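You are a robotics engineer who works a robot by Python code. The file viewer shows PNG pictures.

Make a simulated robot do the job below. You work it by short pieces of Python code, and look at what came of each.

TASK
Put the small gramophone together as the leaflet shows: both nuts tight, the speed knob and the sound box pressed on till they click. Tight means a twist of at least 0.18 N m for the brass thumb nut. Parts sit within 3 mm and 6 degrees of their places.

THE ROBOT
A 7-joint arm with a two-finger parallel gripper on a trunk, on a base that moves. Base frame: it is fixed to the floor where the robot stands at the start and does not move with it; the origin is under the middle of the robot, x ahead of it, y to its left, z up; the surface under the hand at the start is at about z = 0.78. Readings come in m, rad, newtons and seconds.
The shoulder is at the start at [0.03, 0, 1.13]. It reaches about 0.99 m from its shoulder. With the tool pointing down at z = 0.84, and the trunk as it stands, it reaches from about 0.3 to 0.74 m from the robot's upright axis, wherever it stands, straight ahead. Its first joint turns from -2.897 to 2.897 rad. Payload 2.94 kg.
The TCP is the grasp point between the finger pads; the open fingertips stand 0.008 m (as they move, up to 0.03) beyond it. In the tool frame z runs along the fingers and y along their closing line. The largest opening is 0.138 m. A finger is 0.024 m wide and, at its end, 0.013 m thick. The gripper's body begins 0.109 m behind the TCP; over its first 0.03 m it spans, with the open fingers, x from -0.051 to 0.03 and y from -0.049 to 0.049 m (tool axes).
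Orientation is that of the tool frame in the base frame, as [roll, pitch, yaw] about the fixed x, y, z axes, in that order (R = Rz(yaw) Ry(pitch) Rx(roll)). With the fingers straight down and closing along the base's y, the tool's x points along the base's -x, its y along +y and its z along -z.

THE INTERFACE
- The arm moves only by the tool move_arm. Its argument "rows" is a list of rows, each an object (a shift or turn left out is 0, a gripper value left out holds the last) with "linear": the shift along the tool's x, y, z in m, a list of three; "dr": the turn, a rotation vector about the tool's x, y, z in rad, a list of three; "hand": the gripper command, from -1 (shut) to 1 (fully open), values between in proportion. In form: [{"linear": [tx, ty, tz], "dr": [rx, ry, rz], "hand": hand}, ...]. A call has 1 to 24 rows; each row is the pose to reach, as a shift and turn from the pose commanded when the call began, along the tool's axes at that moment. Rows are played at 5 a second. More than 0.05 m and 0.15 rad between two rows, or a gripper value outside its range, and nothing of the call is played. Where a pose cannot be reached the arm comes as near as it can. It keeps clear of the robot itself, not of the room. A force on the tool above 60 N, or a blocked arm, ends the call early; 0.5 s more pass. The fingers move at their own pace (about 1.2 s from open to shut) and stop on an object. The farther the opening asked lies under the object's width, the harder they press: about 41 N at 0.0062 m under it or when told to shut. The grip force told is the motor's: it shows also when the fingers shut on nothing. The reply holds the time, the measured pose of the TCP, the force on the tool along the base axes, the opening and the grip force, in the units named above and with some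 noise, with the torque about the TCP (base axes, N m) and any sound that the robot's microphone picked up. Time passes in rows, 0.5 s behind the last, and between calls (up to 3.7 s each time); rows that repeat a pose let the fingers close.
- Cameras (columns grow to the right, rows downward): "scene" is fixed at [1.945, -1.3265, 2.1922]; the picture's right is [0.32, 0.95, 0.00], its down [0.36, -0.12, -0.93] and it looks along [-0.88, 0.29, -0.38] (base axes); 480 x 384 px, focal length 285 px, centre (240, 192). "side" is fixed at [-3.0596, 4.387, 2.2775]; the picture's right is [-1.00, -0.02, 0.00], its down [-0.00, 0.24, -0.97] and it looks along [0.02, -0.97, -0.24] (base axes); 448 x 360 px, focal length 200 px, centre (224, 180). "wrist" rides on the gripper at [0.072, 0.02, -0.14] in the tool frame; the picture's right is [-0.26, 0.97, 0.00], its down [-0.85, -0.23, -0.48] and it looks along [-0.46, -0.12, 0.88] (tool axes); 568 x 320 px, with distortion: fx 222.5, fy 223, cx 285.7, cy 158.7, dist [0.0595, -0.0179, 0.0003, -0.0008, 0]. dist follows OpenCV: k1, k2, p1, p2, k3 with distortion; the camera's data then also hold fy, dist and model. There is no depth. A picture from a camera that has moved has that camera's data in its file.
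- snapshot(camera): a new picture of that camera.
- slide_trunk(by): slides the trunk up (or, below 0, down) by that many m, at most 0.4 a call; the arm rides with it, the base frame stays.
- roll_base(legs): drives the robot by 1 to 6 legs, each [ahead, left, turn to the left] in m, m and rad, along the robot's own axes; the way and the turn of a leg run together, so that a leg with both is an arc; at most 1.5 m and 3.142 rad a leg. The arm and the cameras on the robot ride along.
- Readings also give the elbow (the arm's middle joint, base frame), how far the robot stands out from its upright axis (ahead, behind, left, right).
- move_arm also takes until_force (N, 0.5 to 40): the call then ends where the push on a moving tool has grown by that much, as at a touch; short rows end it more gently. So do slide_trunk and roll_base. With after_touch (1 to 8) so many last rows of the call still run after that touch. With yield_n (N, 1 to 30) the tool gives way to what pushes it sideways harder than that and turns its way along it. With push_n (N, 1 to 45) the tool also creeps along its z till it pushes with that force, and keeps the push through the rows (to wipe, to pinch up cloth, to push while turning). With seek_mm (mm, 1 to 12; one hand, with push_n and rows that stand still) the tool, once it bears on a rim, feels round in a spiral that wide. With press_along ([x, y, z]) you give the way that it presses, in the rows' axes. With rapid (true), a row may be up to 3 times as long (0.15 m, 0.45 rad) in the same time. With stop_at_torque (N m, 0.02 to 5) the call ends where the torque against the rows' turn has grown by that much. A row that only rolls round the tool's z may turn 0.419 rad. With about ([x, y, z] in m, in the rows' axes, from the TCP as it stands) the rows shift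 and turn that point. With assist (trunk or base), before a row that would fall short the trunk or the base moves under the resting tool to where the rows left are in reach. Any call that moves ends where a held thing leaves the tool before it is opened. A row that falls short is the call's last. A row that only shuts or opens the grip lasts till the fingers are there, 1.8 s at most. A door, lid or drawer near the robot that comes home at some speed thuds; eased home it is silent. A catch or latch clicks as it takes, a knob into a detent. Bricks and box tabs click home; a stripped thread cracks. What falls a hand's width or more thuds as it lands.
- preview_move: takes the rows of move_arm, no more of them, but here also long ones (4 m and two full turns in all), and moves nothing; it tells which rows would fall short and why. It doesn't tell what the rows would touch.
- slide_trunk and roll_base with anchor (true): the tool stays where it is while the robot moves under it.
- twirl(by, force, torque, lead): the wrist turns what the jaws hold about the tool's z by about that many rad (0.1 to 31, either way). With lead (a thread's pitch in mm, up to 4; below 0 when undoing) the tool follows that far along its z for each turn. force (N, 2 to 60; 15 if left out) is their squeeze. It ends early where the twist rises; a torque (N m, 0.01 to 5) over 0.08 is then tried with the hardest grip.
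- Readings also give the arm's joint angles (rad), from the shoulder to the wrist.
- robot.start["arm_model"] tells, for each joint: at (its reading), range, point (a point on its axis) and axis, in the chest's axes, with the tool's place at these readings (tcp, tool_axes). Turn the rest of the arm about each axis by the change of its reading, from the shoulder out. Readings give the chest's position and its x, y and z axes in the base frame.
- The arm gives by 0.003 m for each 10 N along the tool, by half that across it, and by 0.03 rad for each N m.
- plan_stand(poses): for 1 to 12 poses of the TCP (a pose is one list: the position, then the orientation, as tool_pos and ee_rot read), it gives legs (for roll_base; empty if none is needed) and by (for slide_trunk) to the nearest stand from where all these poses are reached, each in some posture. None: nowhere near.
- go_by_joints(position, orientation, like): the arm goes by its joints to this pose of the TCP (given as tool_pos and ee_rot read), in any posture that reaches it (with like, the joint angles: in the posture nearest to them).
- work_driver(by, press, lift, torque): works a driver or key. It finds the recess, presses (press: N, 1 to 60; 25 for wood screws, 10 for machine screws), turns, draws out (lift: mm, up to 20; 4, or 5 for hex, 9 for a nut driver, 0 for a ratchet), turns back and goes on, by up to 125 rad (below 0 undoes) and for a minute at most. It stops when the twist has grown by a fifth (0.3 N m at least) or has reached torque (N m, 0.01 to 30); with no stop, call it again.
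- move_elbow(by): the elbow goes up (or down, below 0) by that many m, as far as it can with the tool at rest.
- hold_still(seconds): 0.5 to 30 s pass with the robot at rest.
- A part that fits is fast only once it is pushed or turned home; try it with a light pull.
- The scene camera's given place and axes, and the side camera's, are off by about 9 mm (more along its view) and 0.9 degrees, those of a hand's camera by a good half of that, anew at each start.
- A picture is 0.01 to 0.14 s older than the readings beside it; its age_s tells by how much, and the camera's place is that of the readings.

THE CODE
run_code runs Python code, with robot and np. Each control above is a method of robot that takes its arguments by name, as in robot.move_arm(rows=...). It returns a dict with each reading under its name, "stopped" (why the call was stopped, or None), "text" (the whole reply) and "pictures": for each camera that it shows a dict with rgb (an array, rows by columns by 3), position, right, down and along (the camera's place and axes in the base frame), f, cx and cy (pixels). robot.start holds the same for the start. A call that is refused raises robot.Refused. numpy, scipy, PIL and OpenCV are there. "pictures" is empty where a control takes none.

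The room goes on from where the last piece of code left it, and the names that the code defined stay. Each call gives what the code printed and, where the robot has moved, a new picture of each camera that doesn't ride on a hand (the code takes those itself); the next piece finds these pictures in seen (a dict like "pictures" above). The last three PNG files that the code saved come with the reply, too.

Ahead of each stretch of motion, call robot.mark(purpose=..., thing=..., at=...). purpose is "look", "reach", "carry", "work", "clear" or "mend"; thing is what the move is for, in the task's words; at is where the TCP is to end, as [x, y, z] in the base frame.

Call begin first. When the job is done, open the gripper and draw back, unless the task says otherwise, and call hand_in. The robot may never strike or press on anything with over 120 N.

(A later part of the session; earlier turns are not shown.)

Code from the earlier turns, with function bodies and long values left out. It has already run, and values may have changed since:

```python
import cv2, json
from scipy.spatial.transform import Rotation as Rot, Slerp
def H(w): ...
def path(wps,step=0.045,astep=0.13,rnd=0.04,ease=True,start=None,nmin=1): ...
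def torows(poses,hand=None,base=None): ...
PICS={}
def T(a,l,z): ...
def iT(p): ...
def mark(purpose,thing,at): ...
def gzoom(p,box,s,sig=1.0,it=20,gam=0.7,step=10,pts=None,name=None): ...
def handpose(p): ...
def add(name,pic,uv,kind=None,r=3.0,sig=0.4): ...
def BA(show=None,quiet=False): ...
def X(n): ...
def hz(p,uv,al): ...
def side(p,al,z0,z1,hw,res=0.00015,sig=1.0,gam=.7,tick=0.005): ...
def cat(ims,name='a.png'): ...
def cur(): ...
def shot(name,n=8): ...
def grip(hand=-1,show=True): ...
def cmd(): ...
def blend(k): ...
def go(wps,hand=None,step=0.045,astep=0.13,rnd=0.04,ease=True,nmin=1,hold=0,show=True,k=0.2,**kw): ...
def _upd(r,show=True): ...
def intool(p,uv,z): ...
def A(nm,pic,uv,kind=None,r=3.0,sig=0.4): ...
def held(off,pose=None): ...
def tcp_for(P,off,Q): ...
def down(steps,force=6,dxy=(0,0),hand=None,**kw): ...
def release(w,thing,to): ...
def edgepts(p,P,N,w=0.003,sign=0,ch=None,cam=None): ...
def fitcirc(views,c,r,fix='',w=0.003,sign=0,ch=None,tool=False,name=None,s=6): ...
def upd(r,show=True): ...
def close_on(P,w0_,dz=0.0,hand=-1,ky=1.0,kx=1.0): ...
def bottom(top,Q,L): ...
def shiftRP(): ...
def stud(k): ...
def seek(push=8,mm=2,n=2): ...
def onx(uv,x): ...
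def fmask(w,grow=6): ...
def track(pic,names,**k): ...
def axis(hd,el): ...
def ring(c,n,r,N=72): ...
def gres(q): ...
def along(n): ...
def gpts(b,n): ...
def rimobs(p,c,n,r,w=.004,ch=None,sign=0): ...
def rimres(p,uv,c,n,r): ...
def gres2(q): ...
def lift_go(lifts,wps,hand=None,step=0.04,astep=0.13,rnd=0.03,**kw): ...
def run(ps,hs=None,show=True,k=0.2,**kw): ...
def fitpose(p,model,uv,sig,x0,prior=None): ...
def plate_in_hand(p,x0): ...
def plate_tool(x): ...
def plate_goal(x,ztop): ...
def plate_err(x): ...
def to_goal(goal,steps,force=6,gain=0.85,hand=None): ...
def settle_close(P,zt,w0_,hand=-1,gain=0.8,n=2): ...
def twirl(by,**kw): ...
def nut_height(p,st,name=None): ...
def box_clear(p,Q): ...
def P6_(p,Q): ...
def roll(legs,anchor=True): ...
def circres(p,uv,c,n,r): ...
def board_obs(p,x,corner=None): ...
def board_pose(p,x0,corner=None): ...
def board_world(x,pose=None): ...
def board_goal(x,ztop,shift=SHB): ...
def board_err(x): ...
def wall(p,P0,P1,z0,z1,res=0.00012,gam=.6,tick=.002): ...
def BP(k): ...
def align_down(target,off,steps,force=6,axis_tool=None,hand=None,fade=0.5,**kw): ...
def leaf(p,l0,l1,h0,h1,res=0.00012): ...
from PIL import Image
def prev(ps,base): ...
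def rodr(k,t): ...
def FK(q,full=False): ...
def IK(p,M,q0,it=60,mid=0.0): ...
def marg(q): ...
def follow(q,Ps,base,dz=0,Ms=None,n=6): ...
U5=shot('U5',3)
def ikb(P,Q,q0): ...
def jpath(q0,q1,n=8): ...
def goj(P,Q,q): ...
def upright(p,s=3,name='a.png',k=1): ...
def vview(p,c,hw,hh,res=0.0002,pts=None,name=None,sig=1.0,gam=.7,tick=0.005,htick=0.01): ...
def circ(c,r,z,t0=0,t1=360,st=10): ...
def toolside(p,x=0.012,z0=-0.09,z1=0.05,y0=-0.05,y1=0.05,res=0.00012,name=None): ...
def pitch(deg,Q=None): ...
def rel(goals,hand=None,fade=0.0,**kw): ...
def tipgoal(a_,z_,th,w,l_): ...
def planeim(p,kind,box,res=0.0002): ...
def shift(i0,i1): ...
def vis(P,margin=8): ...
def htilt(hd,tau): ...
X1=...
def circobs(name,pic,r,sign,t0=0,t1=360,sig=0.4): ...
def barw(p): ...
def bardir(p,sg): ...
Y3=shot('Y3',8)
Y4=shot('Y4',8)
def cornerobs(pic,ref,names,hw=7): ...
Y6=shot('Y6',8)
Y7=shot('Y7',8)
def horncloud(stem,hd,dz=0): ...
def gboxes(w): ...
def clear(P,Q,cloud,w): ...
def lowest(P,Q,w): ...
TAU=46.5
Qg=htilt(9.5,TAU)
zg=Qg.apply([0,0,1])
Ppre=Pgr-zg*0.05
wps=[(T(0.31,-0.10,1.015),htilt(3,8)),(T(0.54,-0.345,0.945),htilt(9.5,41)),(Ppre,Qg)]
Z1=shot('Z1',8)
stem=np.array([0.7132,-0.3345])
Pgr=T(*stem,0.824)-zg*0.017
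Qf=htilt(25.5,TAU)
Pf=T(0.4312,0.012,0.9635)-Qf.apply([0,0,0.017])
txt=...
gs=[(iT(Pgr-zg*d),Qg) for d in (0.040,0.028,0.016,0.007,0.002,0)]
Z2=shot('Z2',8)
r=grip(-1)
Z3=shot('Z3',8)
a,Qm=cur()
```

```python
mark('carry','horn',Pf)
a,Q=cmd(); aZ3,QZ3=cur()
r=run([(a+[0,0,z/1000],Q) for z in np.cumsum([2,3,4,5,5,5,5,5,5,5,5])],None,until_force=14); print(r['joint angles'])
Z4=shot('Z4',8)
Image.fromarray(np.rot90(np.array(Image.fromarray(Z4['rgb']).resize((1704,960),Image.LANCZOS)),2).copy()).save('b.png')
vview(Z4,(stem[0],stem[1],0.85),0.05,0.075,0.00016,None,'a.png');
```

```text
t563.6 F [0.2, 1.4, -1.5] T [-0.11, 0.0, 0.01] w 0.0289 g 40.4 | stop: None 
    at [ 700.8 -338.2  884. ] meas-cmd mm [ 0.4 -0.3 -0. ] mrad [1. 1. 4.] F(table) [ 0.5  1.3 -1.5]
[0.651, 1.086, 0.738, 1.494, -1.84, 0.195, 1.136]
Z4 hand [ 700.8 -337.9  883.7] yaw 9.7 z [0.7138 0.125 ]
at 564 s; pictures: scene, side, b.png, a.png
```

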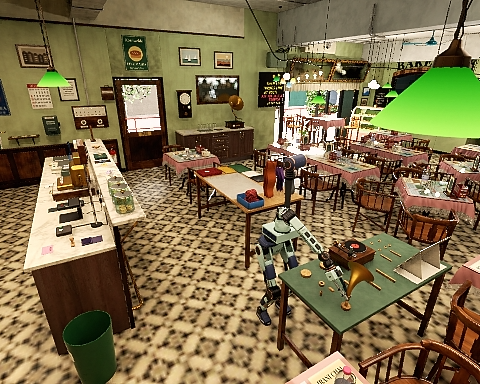

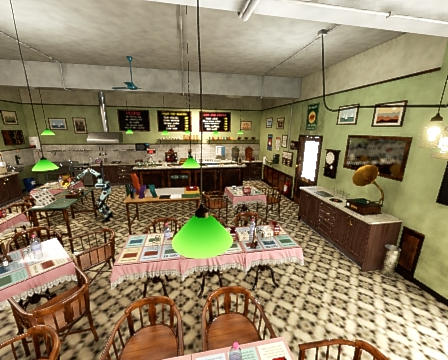

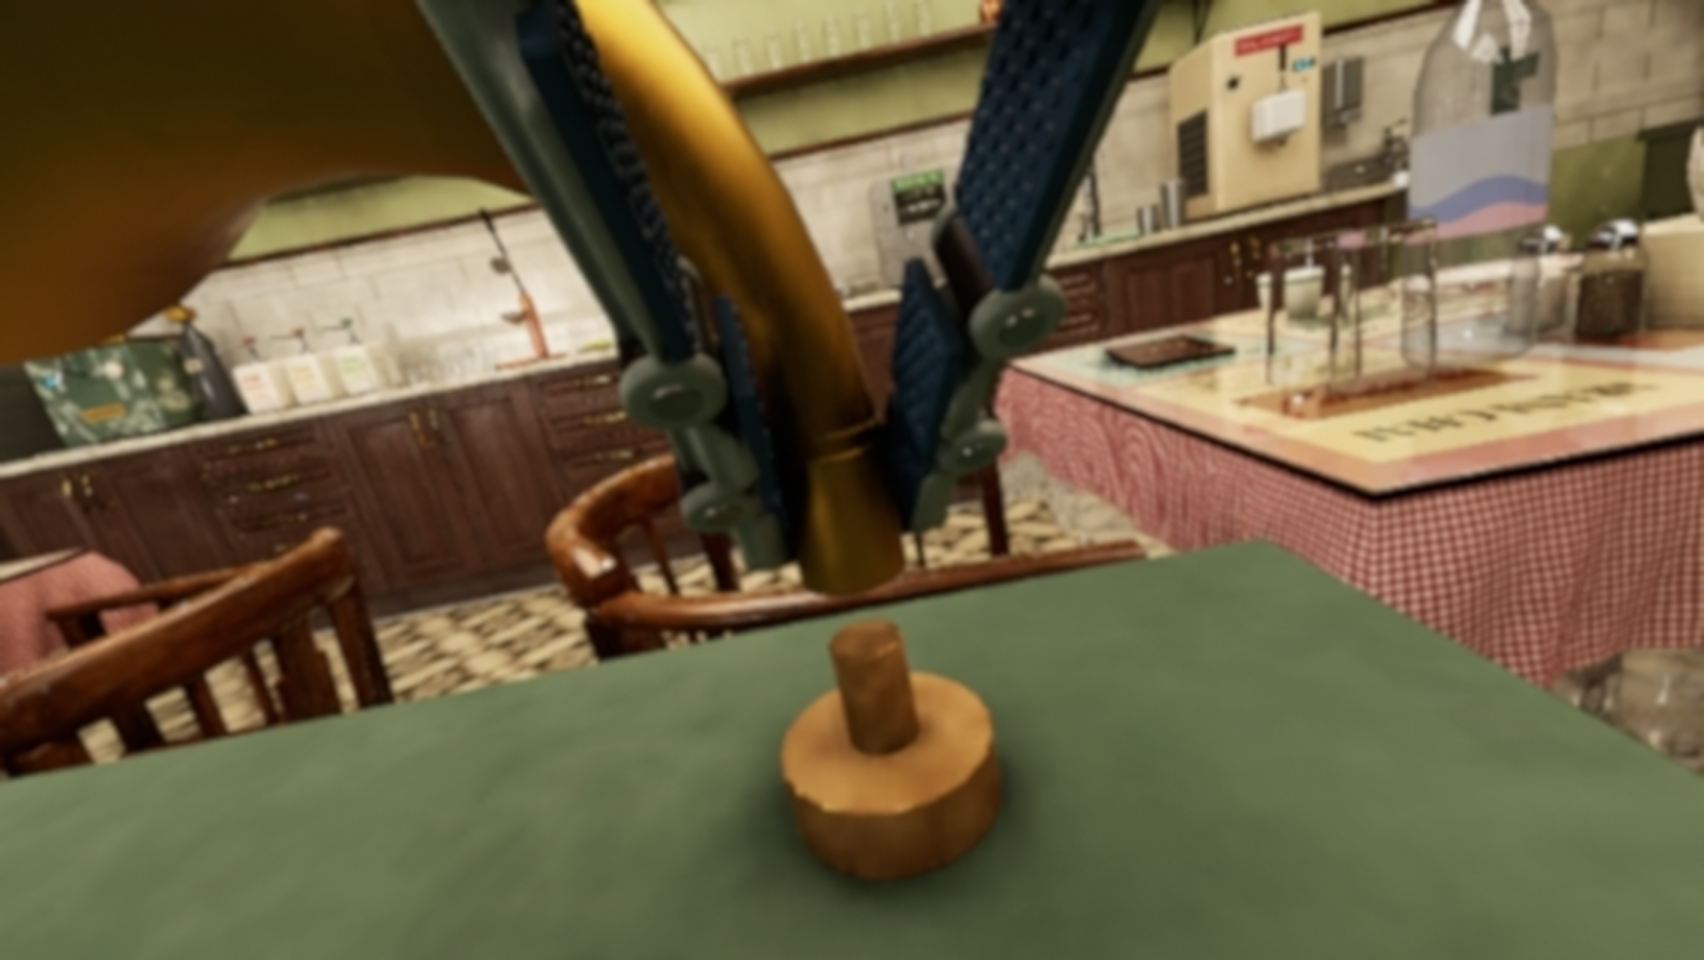

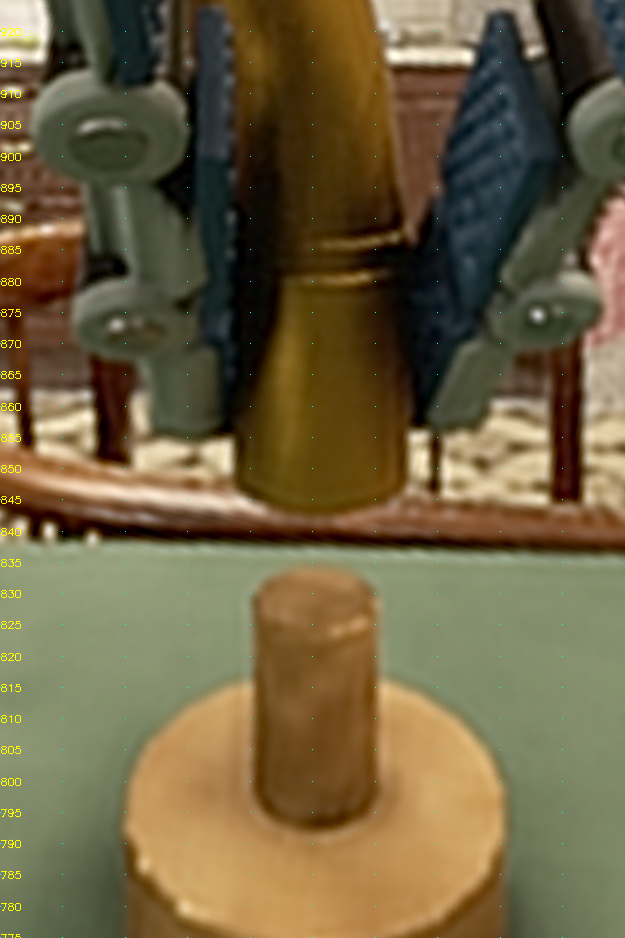

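```python
qk=fitcirc([(Z4,0,360)],(0.7133,-0.3355,0.800),0.030,fix='r',w=0.003,sign=-1,name='a.png',s=6)
qk2=fitcirc([(Z4,0,360),(Z1,50,310),(PICS['X3'],60,300),(X1,60,300),(PICS['F3'],0,360),(U5,0,360),(PICS['Q9'],0,360)],(0.7133,-0.3355,0.800),0.030,w=0.002,sign=-1)
for p in (Z1,Z2,Z3): fitcirc([(p,100,280)],qk2[:3],qk2[3],fix='zr',w=0.003,sign=-1)
fitcirc([(Z4,0,360)],qk2[:3],qk2[3],fix='zr',w=0.003,sign=-1)
# raw change of the horn in the hand between the two pictures
def rawshift(p0,p1,box):
    f=lambda p:np.ascontiguousarray((p['f32'][box[1]:box[3],box[0]:box[2],0]-p['f32'][box[1]:box[3],box[0]:box[2],2]).astype(np.float32))
    M=np.eye(2,3,dtype=np.float32); cc,M=cv2.findTransformECC(f(p0),f(p1),M,cv2.MOTION_TRANSLATION,(3,100,1e-6),None,3); return M[:,2].round(2),round(cc,3)
Image.fromarray(np.hstack([gzoom(p,(250,110,400,320),4) for p in (Z3,Z4)])).save('b.png')
a,Qm=handpose(Z3); print('mouth in tool',(Qm.inv().apply(T(*qk2[:3])-a)*1000).round(1),'down',Qm.inv().apply([0,0,-1]).round(4))
```

```text
circle [ 714.52 -334.85  798.16   30.  ] mad 0.20 124
circle [ 712.73 -335.1   799.69   29.62] mad 0.59 740
circle [ 712.78 -334.31  799.69   29.62] mad 0.42 72
circle [ 711.5  -335.59  799.69   29.62] mad 0.38 59
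circle [ 711.26 -336.11  799.69   29.62] mad 0.39 60
circle [ 712.43 -334.98  799.69   29.62] mad 0.20 124
mouth in tool [16.7  0.7 33.4] down [ 0.7245 -0.0047  0.6892]
at 564 s; pictures: a.png, b.png
```

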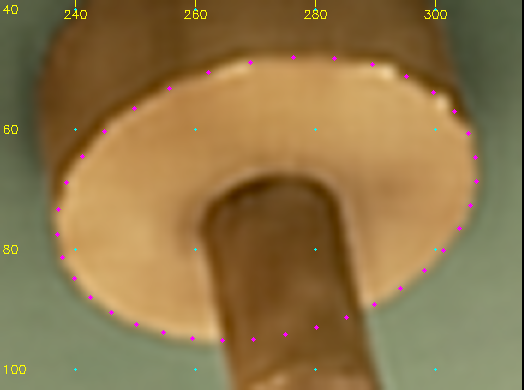

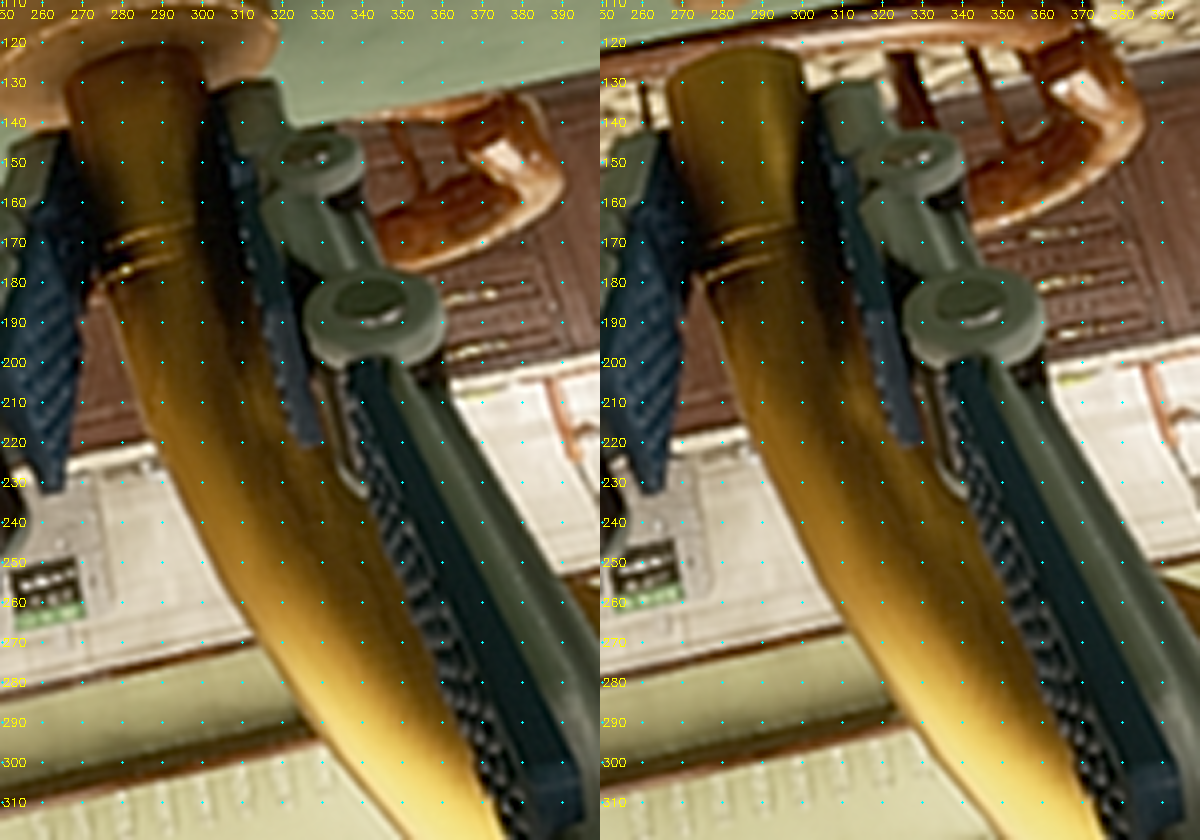

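```python
offH=np.array([0.0166,-0.0003,0.0333]); axH=np.array([0.7245,-0.018,0.6892]); axH/=np.linalg.norm(axH)
Q3=handpose(Z3)[1]; Qf=Rot.from_euler('z',115.5-99.6,degrees=True)*Q3
Qf=Rot.from_rotvec(np.cross(Qf.apply(axH),[0,0,-1.]))*Qf
ptp=np.array([0.4314,0.0120,0.9755]); Pg=T(*ptp)+[0,0,0.014]-Qf.apply(offH); g=iT(Pg); print(g)
mid=lambda t:Rot.from_rotvec((Qf*Qg.inv()).as_rotvec()*t)*Qg
wps=[(T(0.66,-0.30,0.96),mid(0.15)),(T(0.49,-0.09,1.05),mid(0.8)),(Pg+[0,0,0.018],Qf),(Pg,Qf)]
txt=robot.preview_move(rows=torows(wps+[(Pg-[0,0,0.05],Qf)]))['text']; print(txt[:300]); assert 'every row' in txt
r=go(wps,step=0.032,astep=0.08,rnd=0.05); print(r['joint angles'],r['elbow'])
Z5=shot('Z5',8); c=held(offH); print(c*1000, iT(cur()[1].apply(axH)))
Image.fromarray(np.rot90(np.array(Image.fromarray(Z5['rgb']).resize((1704,960),Image.LANCZOS)),2).copy()).save('b.png')
vview(Z5,(ptp[0],ptp[1],0.965),0.04,0.075,0.00015,circ(ptp,0.0093,ptp[2],0,360,20)+circ(c,0.014,c[2],110,300,15)+circ(X('sock'),0.016,0.9286,110,300,15)+circ(X('sock'),0.016,0.9005,110,300,15),'a.png');
```

```text
[0.4201 0.0062 1.0245]
every row is in reach
t567.7 F [0.0, 0.4, -2.8] T [-0.1, -0.03, -0.01] w 0.0289 g 40.5 | stop: None 
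    at [ 420.4    6.8 1023.5] meas-cmd mm [ 0.3  0.6 -1. ] mrad [ 6. -0. -6.] F(table) [ 0.1  0.4 -2.8]
[0.478, 0.569, 1.255, 2.244, -1.963, 0.607, 1.827] [0.211, -0.3091, 1.4217]
Z5 hand [ 420.3    7.3 1023.8] yaw 25.3 z [0.6498 0.3241]
[431.577   13.1644 988.8763] [-0.0003  0.0055 -1.    ]
at 568 s; pictures: scene, side, b.png, a.png
```

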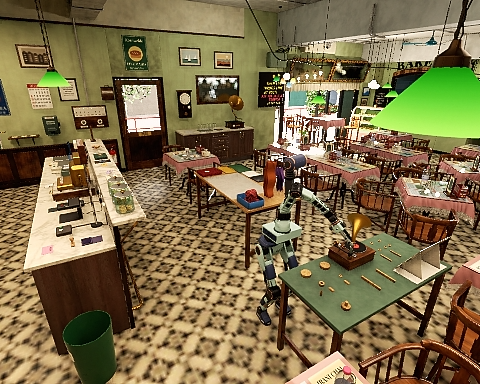

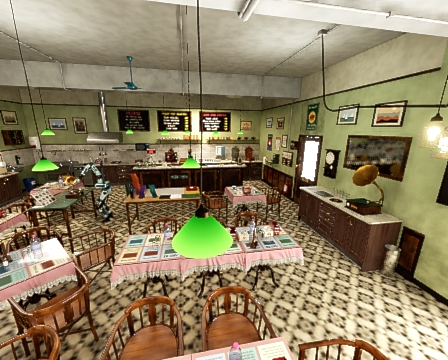

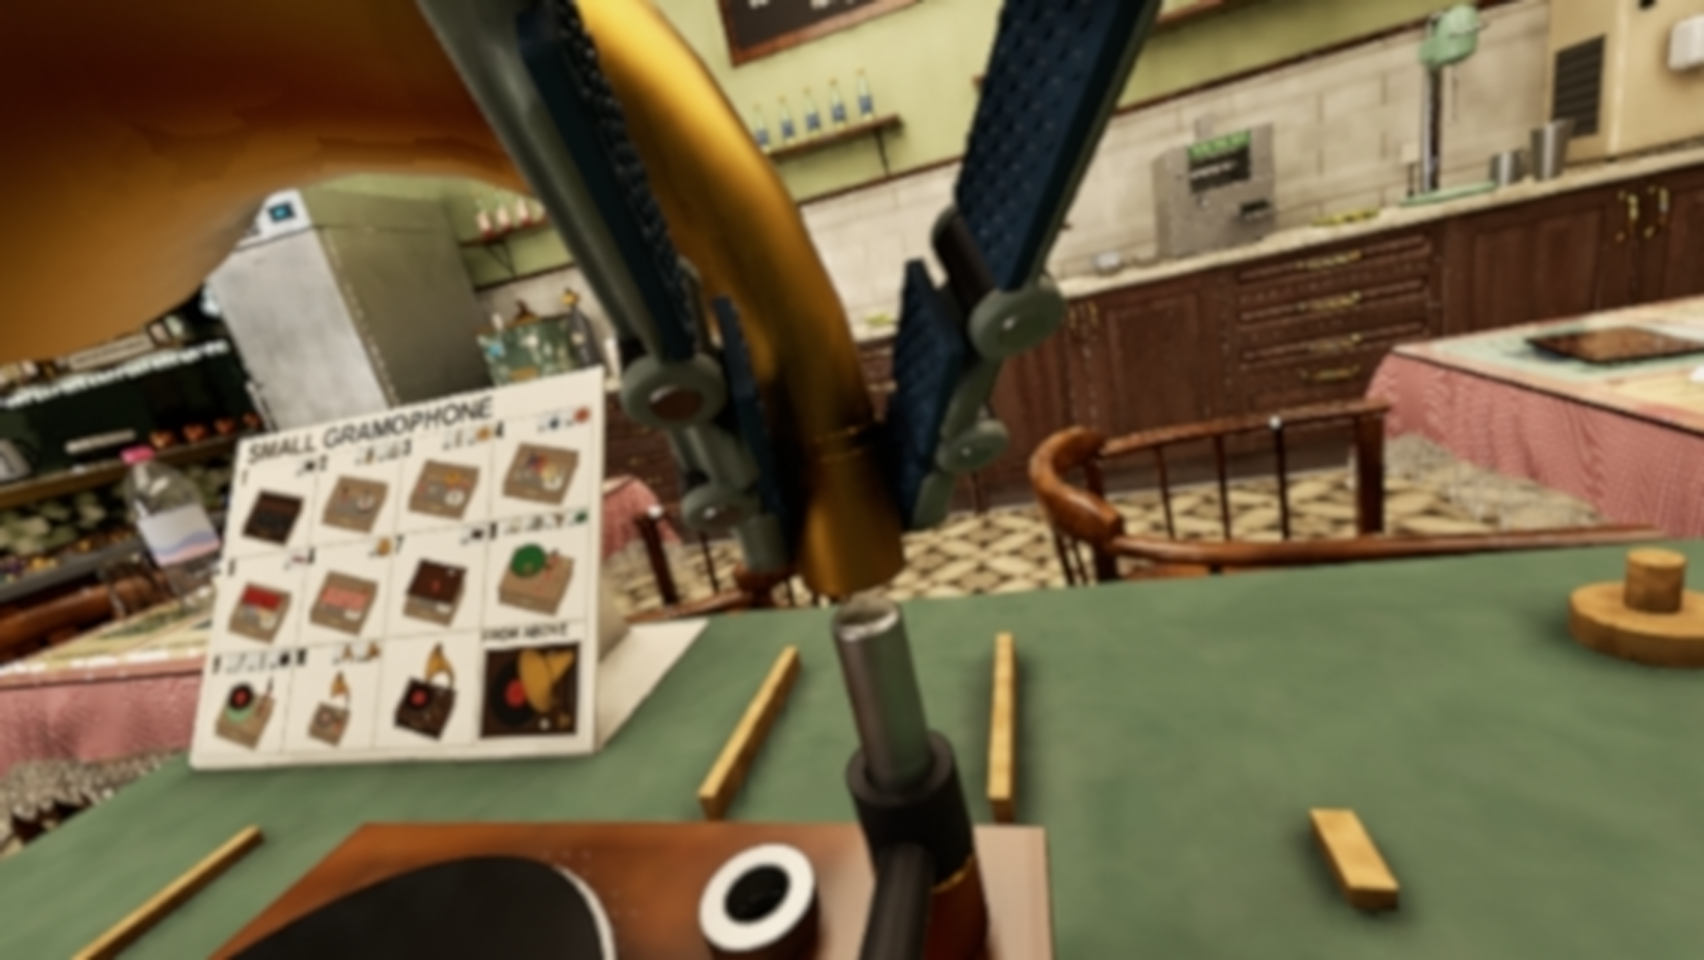

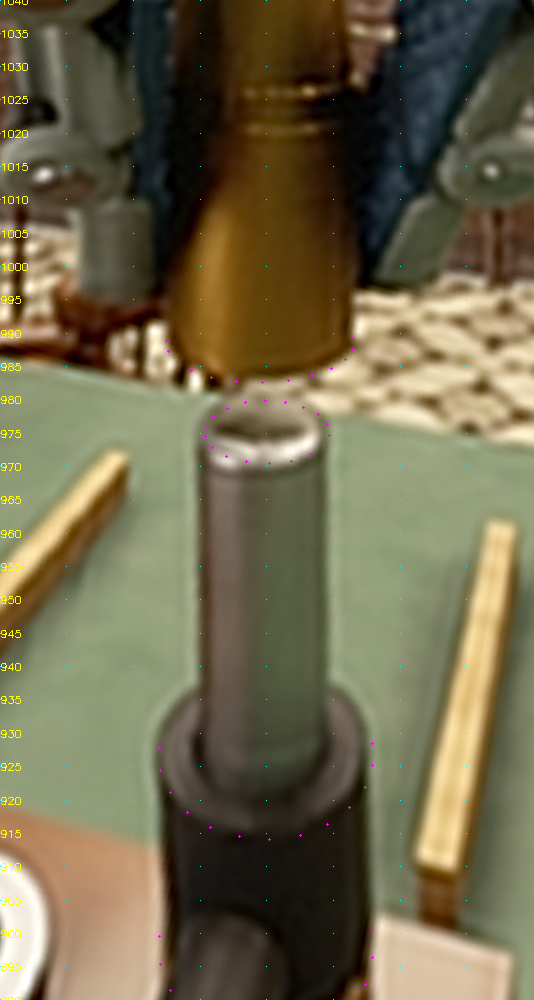

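```python
tgt=np.array([0.4314,0.0127,0.9755])
r=align_down(tgt,offH,[2,3,3,2.5,2,2,2,3,4,4,4,4,4,4,3,2,2,2,2],force=5,axis_tool=axH,fade=0.3); print(r['joint angles'])
Z6=shot('Z6',8); c=held(offH); print(c*1000, iT(cur()[1].apply(axH)))
vview(Z6,(ptp[0],ptp[1],0.955),0.04,0.065,0.00015,circ(c,0.014,c[2],110,300,15)+circ(X('sock'),0.016,0.9286,110,300,15)+circ(X('sock'),0.016,0.9005,110,300,15),'a.png');
```

```text
error [ -0.2  -0.3 -13.3] tracking [ 0.1  0.9 -0.5] righting mrad [-6. -0.  0.]
t571.8 F [0.0, -0.7, 0.2] T [-0.09, -0.06, 0.0] w 0.0289 g 41.1 | stop: stopped in row 18: the force on the tool changed by as much as was asked; the commanded pose now lies on the row's line, as far along as the tool got 
    at [420.2   6.4 977.9] meas-cmd mm [0.2 0.  0. ] mrad [-4. -3. -4.] F(table) [-0.1 -0.7  0.2]
    went down 45.9 of 54.5; held point [431.7  11.8 942.9]
[0.396, 0.707, 1.175, 2.271, -2.15, 0.726, 1.936]
Z6 hand [420.3   6.7 978.2] yaw 25.3 z [0.6531 0.3151]
[431.8407  12.1306 943.249 ] [ 0.0047 -0.0081 -1.    ]
at 572 s; pictures: scene, side, a.png
```

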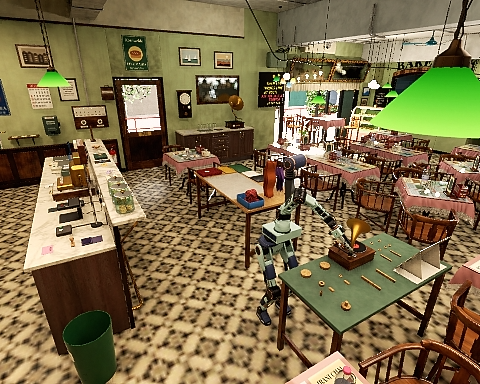

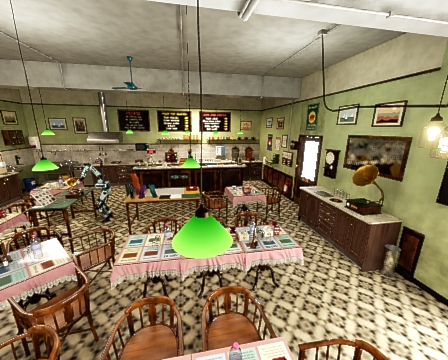

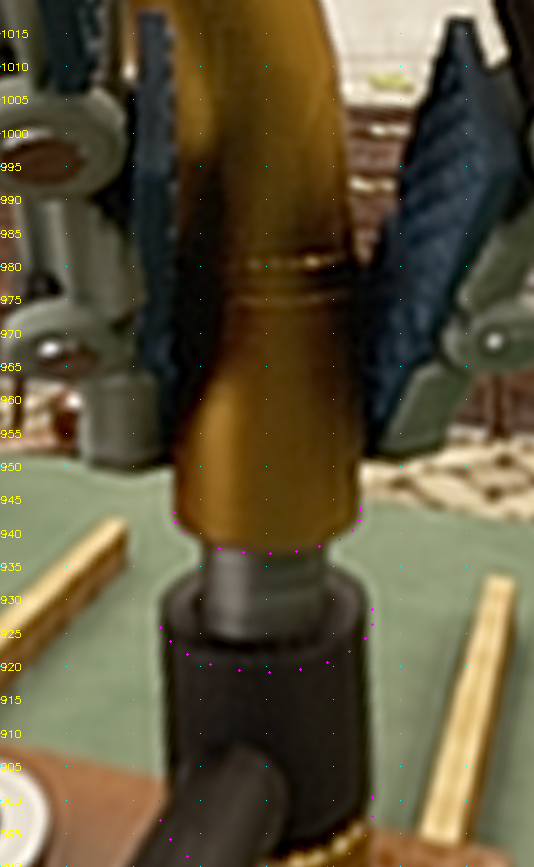

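```python
So=X('sock')
pts=circ(So,0.016,0.9005,100,320,10)
ims=[vview(p,(So[0],So[1],0.905),0.028,0.045,0.0001,pts,sig=1.0,gam=0.55,tick=0.002,htick=0.005) for p in (Z5,Z6,Y7)]; cat(ims,'a.png')
ims=[vview(p,(So[0],So[1],0.905),0.028,0.045,0.0001,pts,sig=1.0,gam=0.55,tick=0.002,htick=0.005) for p in (Y3,Y4,Y6)]; cat(ims,'b.png')
for p in (Z5,Z6,Y7,Y3,Y4,Y6): print((iT(p['position'])*1000).round())
```

```text
[ 275.  -40. 1059.]
[ 275.  -40. 1013.]
[ 192.   37. 1131.]
[ 194.   38. 1129.]
[ 191.   40. 1097.]
[ 191.   38. 1085.]
at 572 s; pictures: a.png, b.png
```

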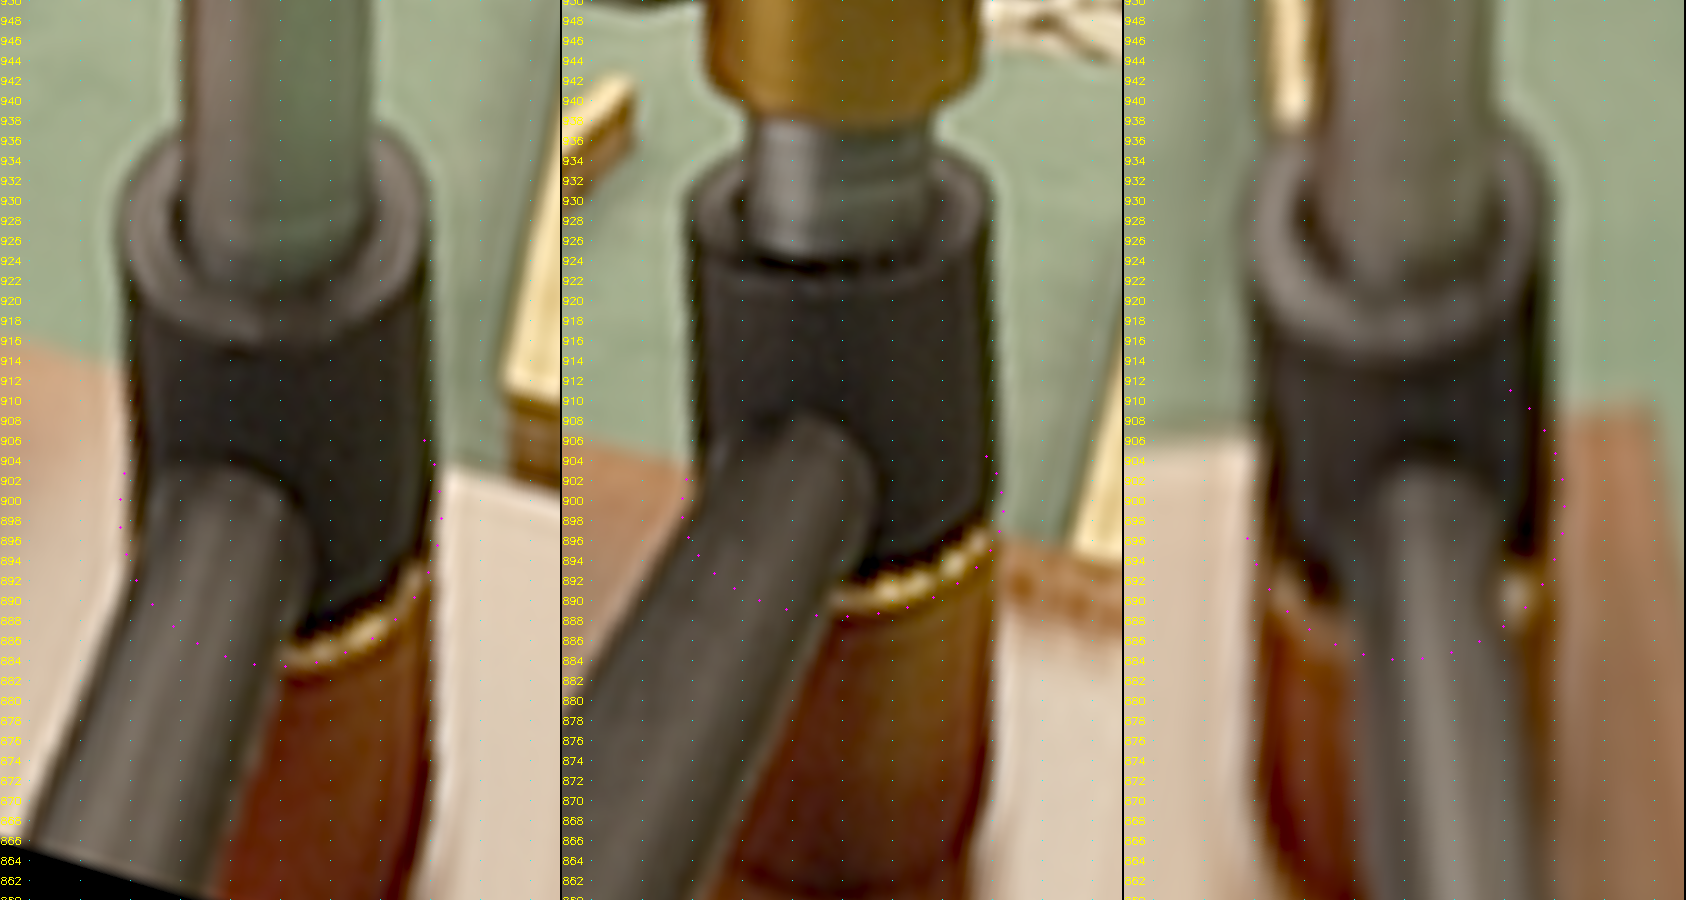

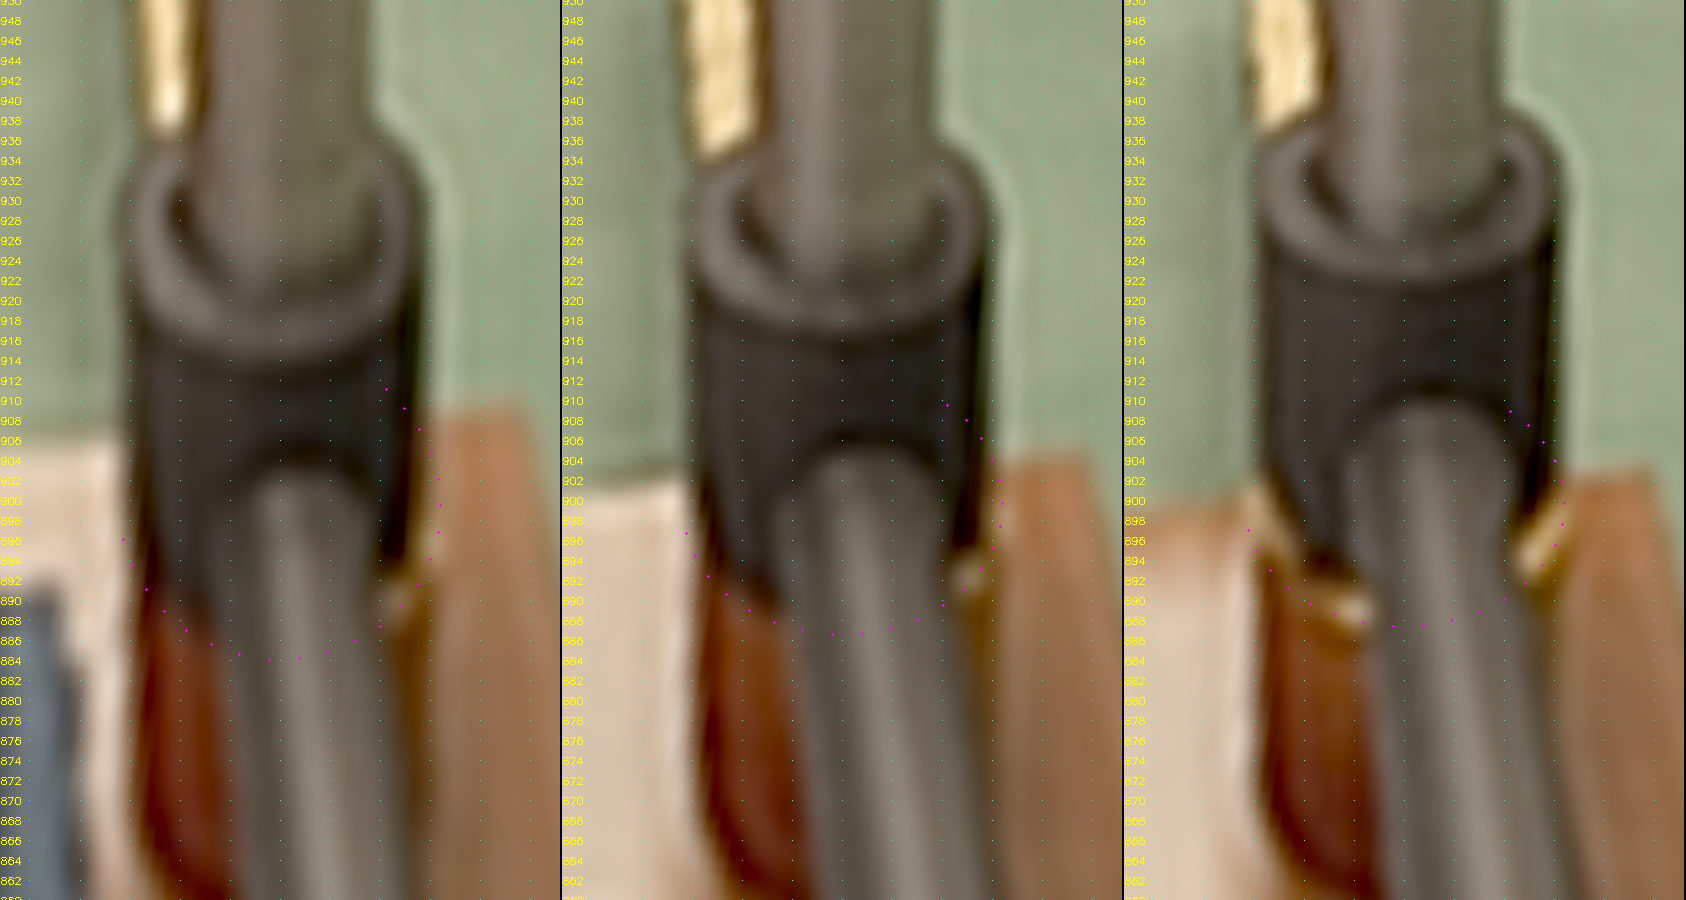

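```python
mark('work','horn',cur()[0])
r=down([0.8,0.8,0.8,0.8,0.8,0.8,0.8,0.8],force=10)
Z7=shot('Z7',8); c=held(offH); print(c*1000, iT(cur()[1].apply(axH)))
ims=[vview(p,(So[0],So[1],0.945),0.028,0.045,0.0001,None,sig=1.0,gam=0.55,tick=0.002,htick=0.005) for p in (Z6,Z7)]; cat(ims,'a.png')
```

```text
t573.8 F [-0.4, -1.0, 0.7] T [-0.08, -0.05, -0.02] w 0.0289 g 40.4 | stop: stopped in row 7: the force on the tool changed by as much as was asked; the commanded pose now lies on the row's line, as far along as the tool got 
    at [419.9   6.2 977.8] meas-cmd mm [-0.2 -0.1  0. ] mrad [ 5. -3. -1.] F(table) [-0.6 -0.9  0.7]
    went down 0.4 of 6.4
Z7 hand [420.1   6.6 978.1] yaw 25.4 z [0.6534 0.3212]
[431.6476  12.3175 943.1524] [ 0.0063 -0.0013 -1.    ]
at 574 s; pictures: scene, side, a.png
```

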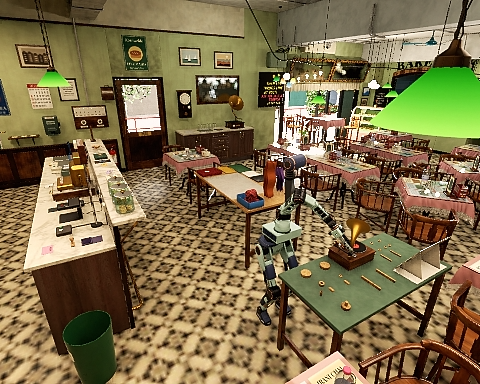

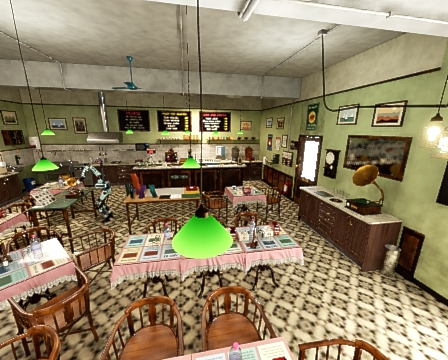

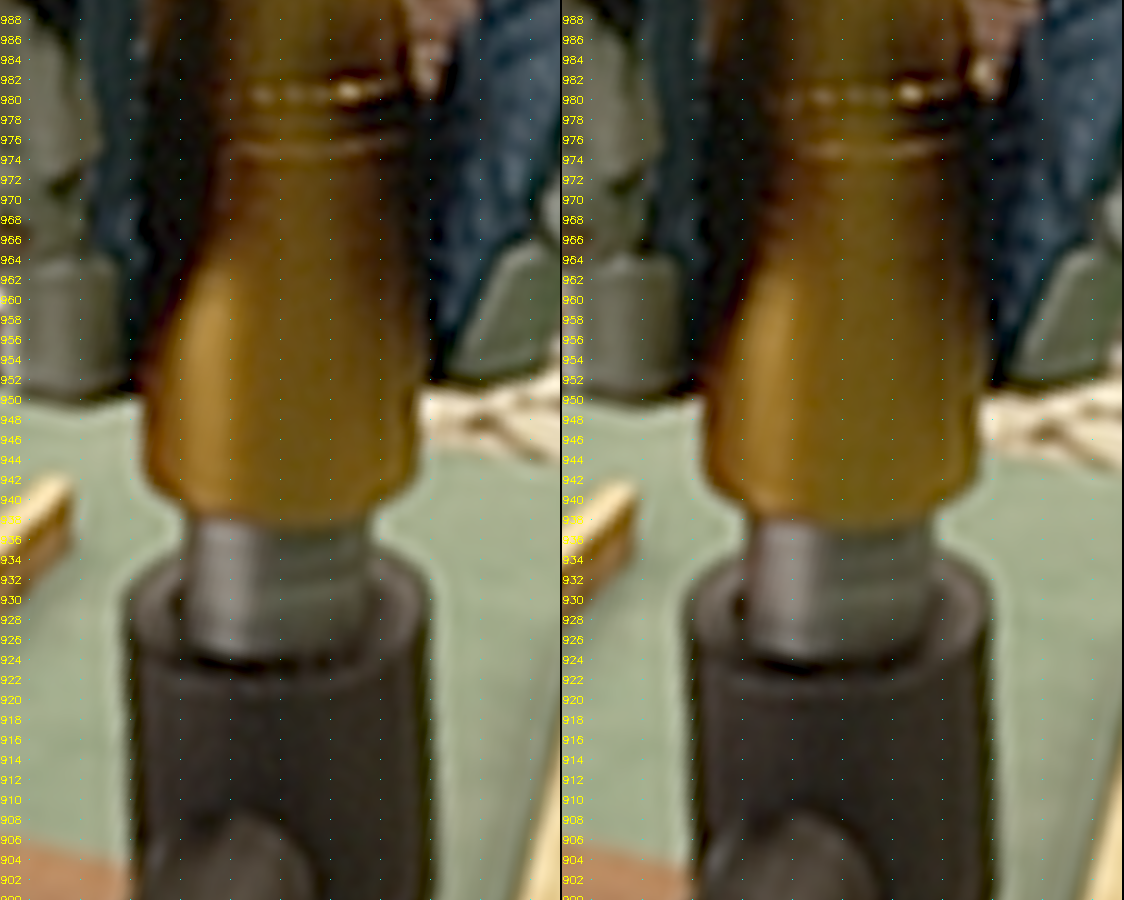

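```python
a,Q=cmd(); zq=Q.apply([0,0,1]); Pend=a-zq*0.15+[0,0,0.0]
release(0.046,'horn',Pend)
r=go([(a-zq*0.075,Q)],step=0.028)
Z8=shot('Z8',8)
Image.fromarray(np.rot90(np.array(Image.fromarray(Z8['rgb']).resize((1704,960),Image.LANCZOS)),2).copy()).save('b.png')
vview(Z8,(So[0],So[1],0.95),0.05,0.085,0.00017,[(So[0],So[1],z) for z in np.arange(0.875,1.0,0.005)]+circ(So,0.016,0.9005,100,320,10),'a.png');
```

```text
t575.5 F [-0.2, -0.7, -0.3] T [-0.02, 0.0, 0.03] w 0.0462 g 0.0 | stop: None 
    at [ 370.3  -17.7 1028.8] meas-cmd mm [-0.9 -0.  -0.7] mrad [ 3. -5.  1.] F(table) [-0.3 -0.6 -0.3]
Z8 hand [ 370.4  -17.7 1028.3] yaw 25.5 z [0.6531 0.322 ]
at 576 s; pictures: scene, side, b.png, a.png
```

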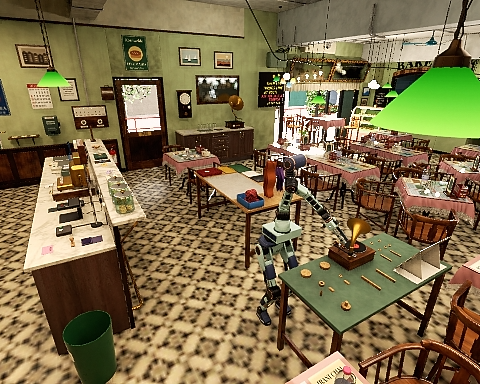

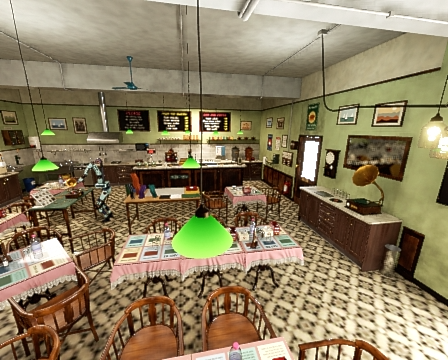

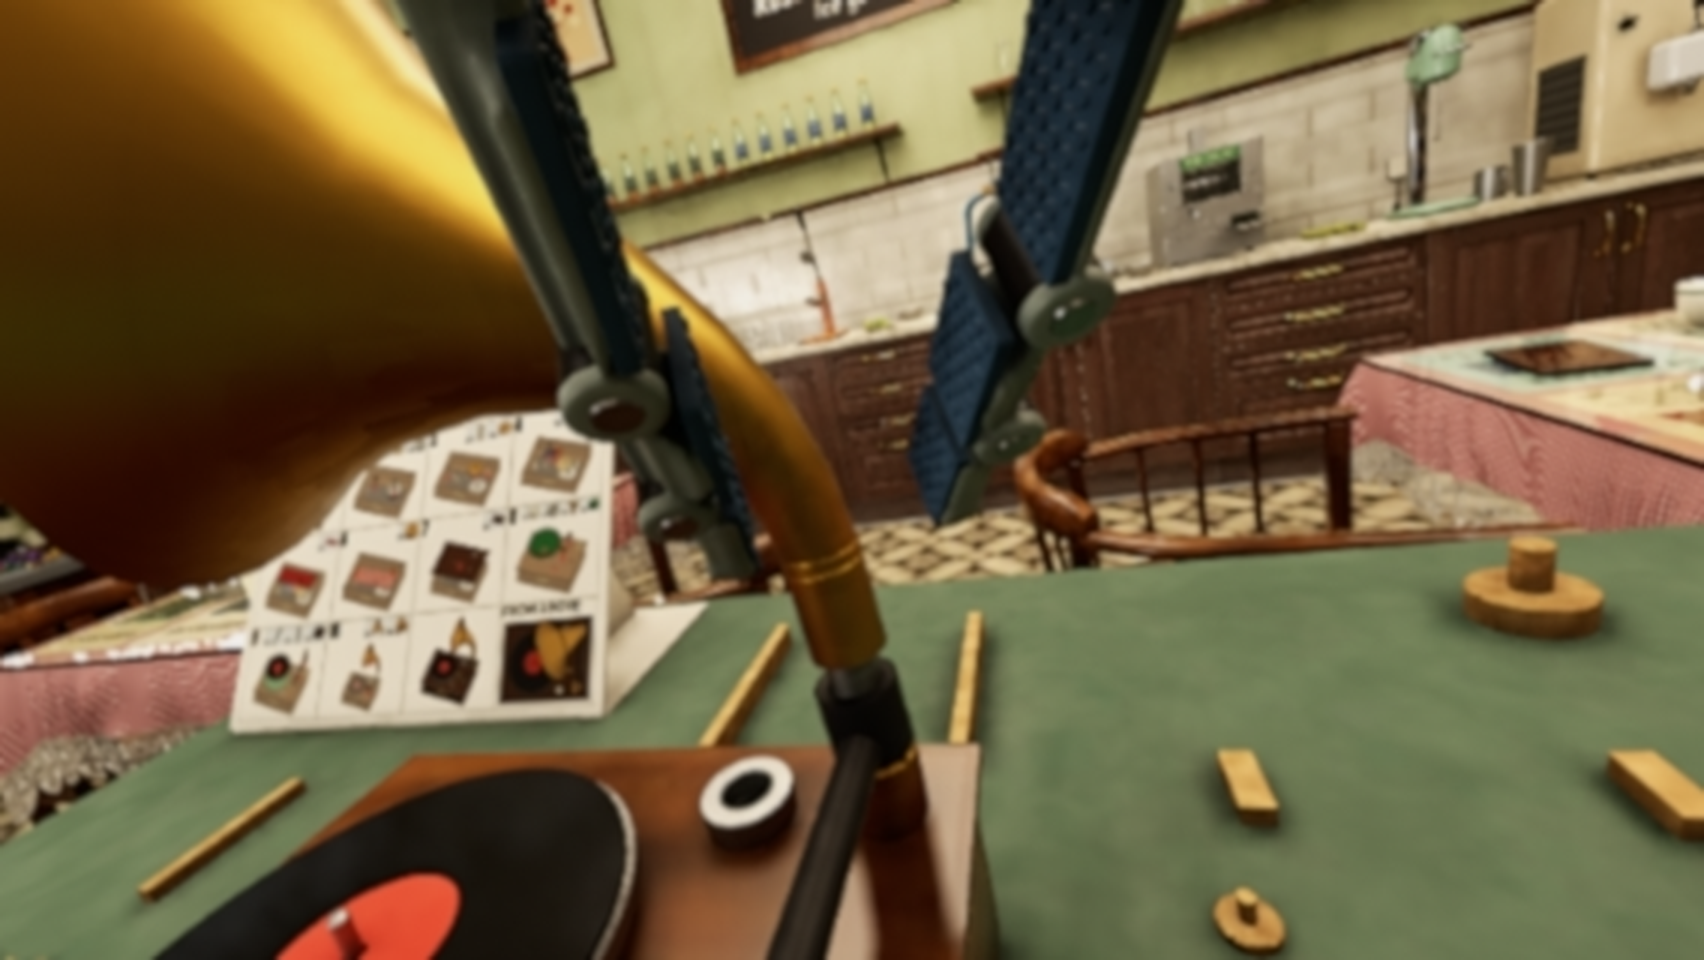

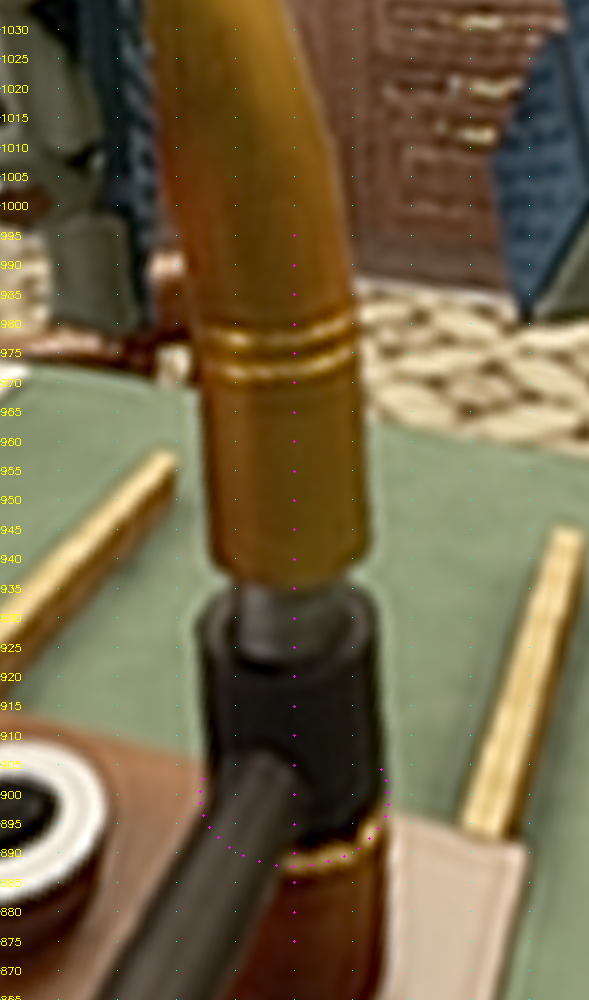

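```python
Qe=htilt(48,40); Pe=T(0.30,-0.17,1.07)
HC2=horncloud((0.4312,0.0125),115.5,0.143)
wps=[(T(0.345,-0.05,1.05),htilt(29,45)),(Pe,Qe)]
ps=path(wps,0.04,0.12,0.04,True,start=cmd()); ws=[0.046+0.092*max(0,(i/(len(ps)-1)-0.3)/0.7) for i in range(len(ps))]
print([round(min(clear(p,Q,HC2,w).values())*1000) for (p,Q),w in zip(ps,ws)])
txt=robot.preview_move(rows=torows(wps))['text']; print(txt[:200]); assert 'every row' in txt
mark('clear','horn',Pe)
r=run(ps,[H(w) for w in ws]); print(r['joint angles'])
Z9=shot('Z9',10)
Image.fromarray(np.rot90(np.array(Image.fromarray(np.clip(Z9['f32'],0,255).astype(np.uint8)).resize((1704,960),Image.LANCZOS)),2).copy()).save('b.png')
```

```text
[57, 87, 121, 155, 187, 195]
every row is in reach
t577.2 F [-0.6, 0.3, -0.5] T [-0.03, -0.01, -0.04] w 0.1374 g 0.1 | stop: None 
    at [ 298.9 -170.9 1070.7] meas-cmd mm [-1.1 -0.9  0.7] mrad [ 2.  2. -1.] F(table) [-0.5  0.4 -0.5]
[1.573, 1.054, 2.061, 2.527, -1.1, 0.728, 0.325]
Z9 hand [ 298.2 -170.7 1070.4] yaw 47.9 z [0.4291 0.4787]
at 577 s; pictures: scene, side, b.png
```

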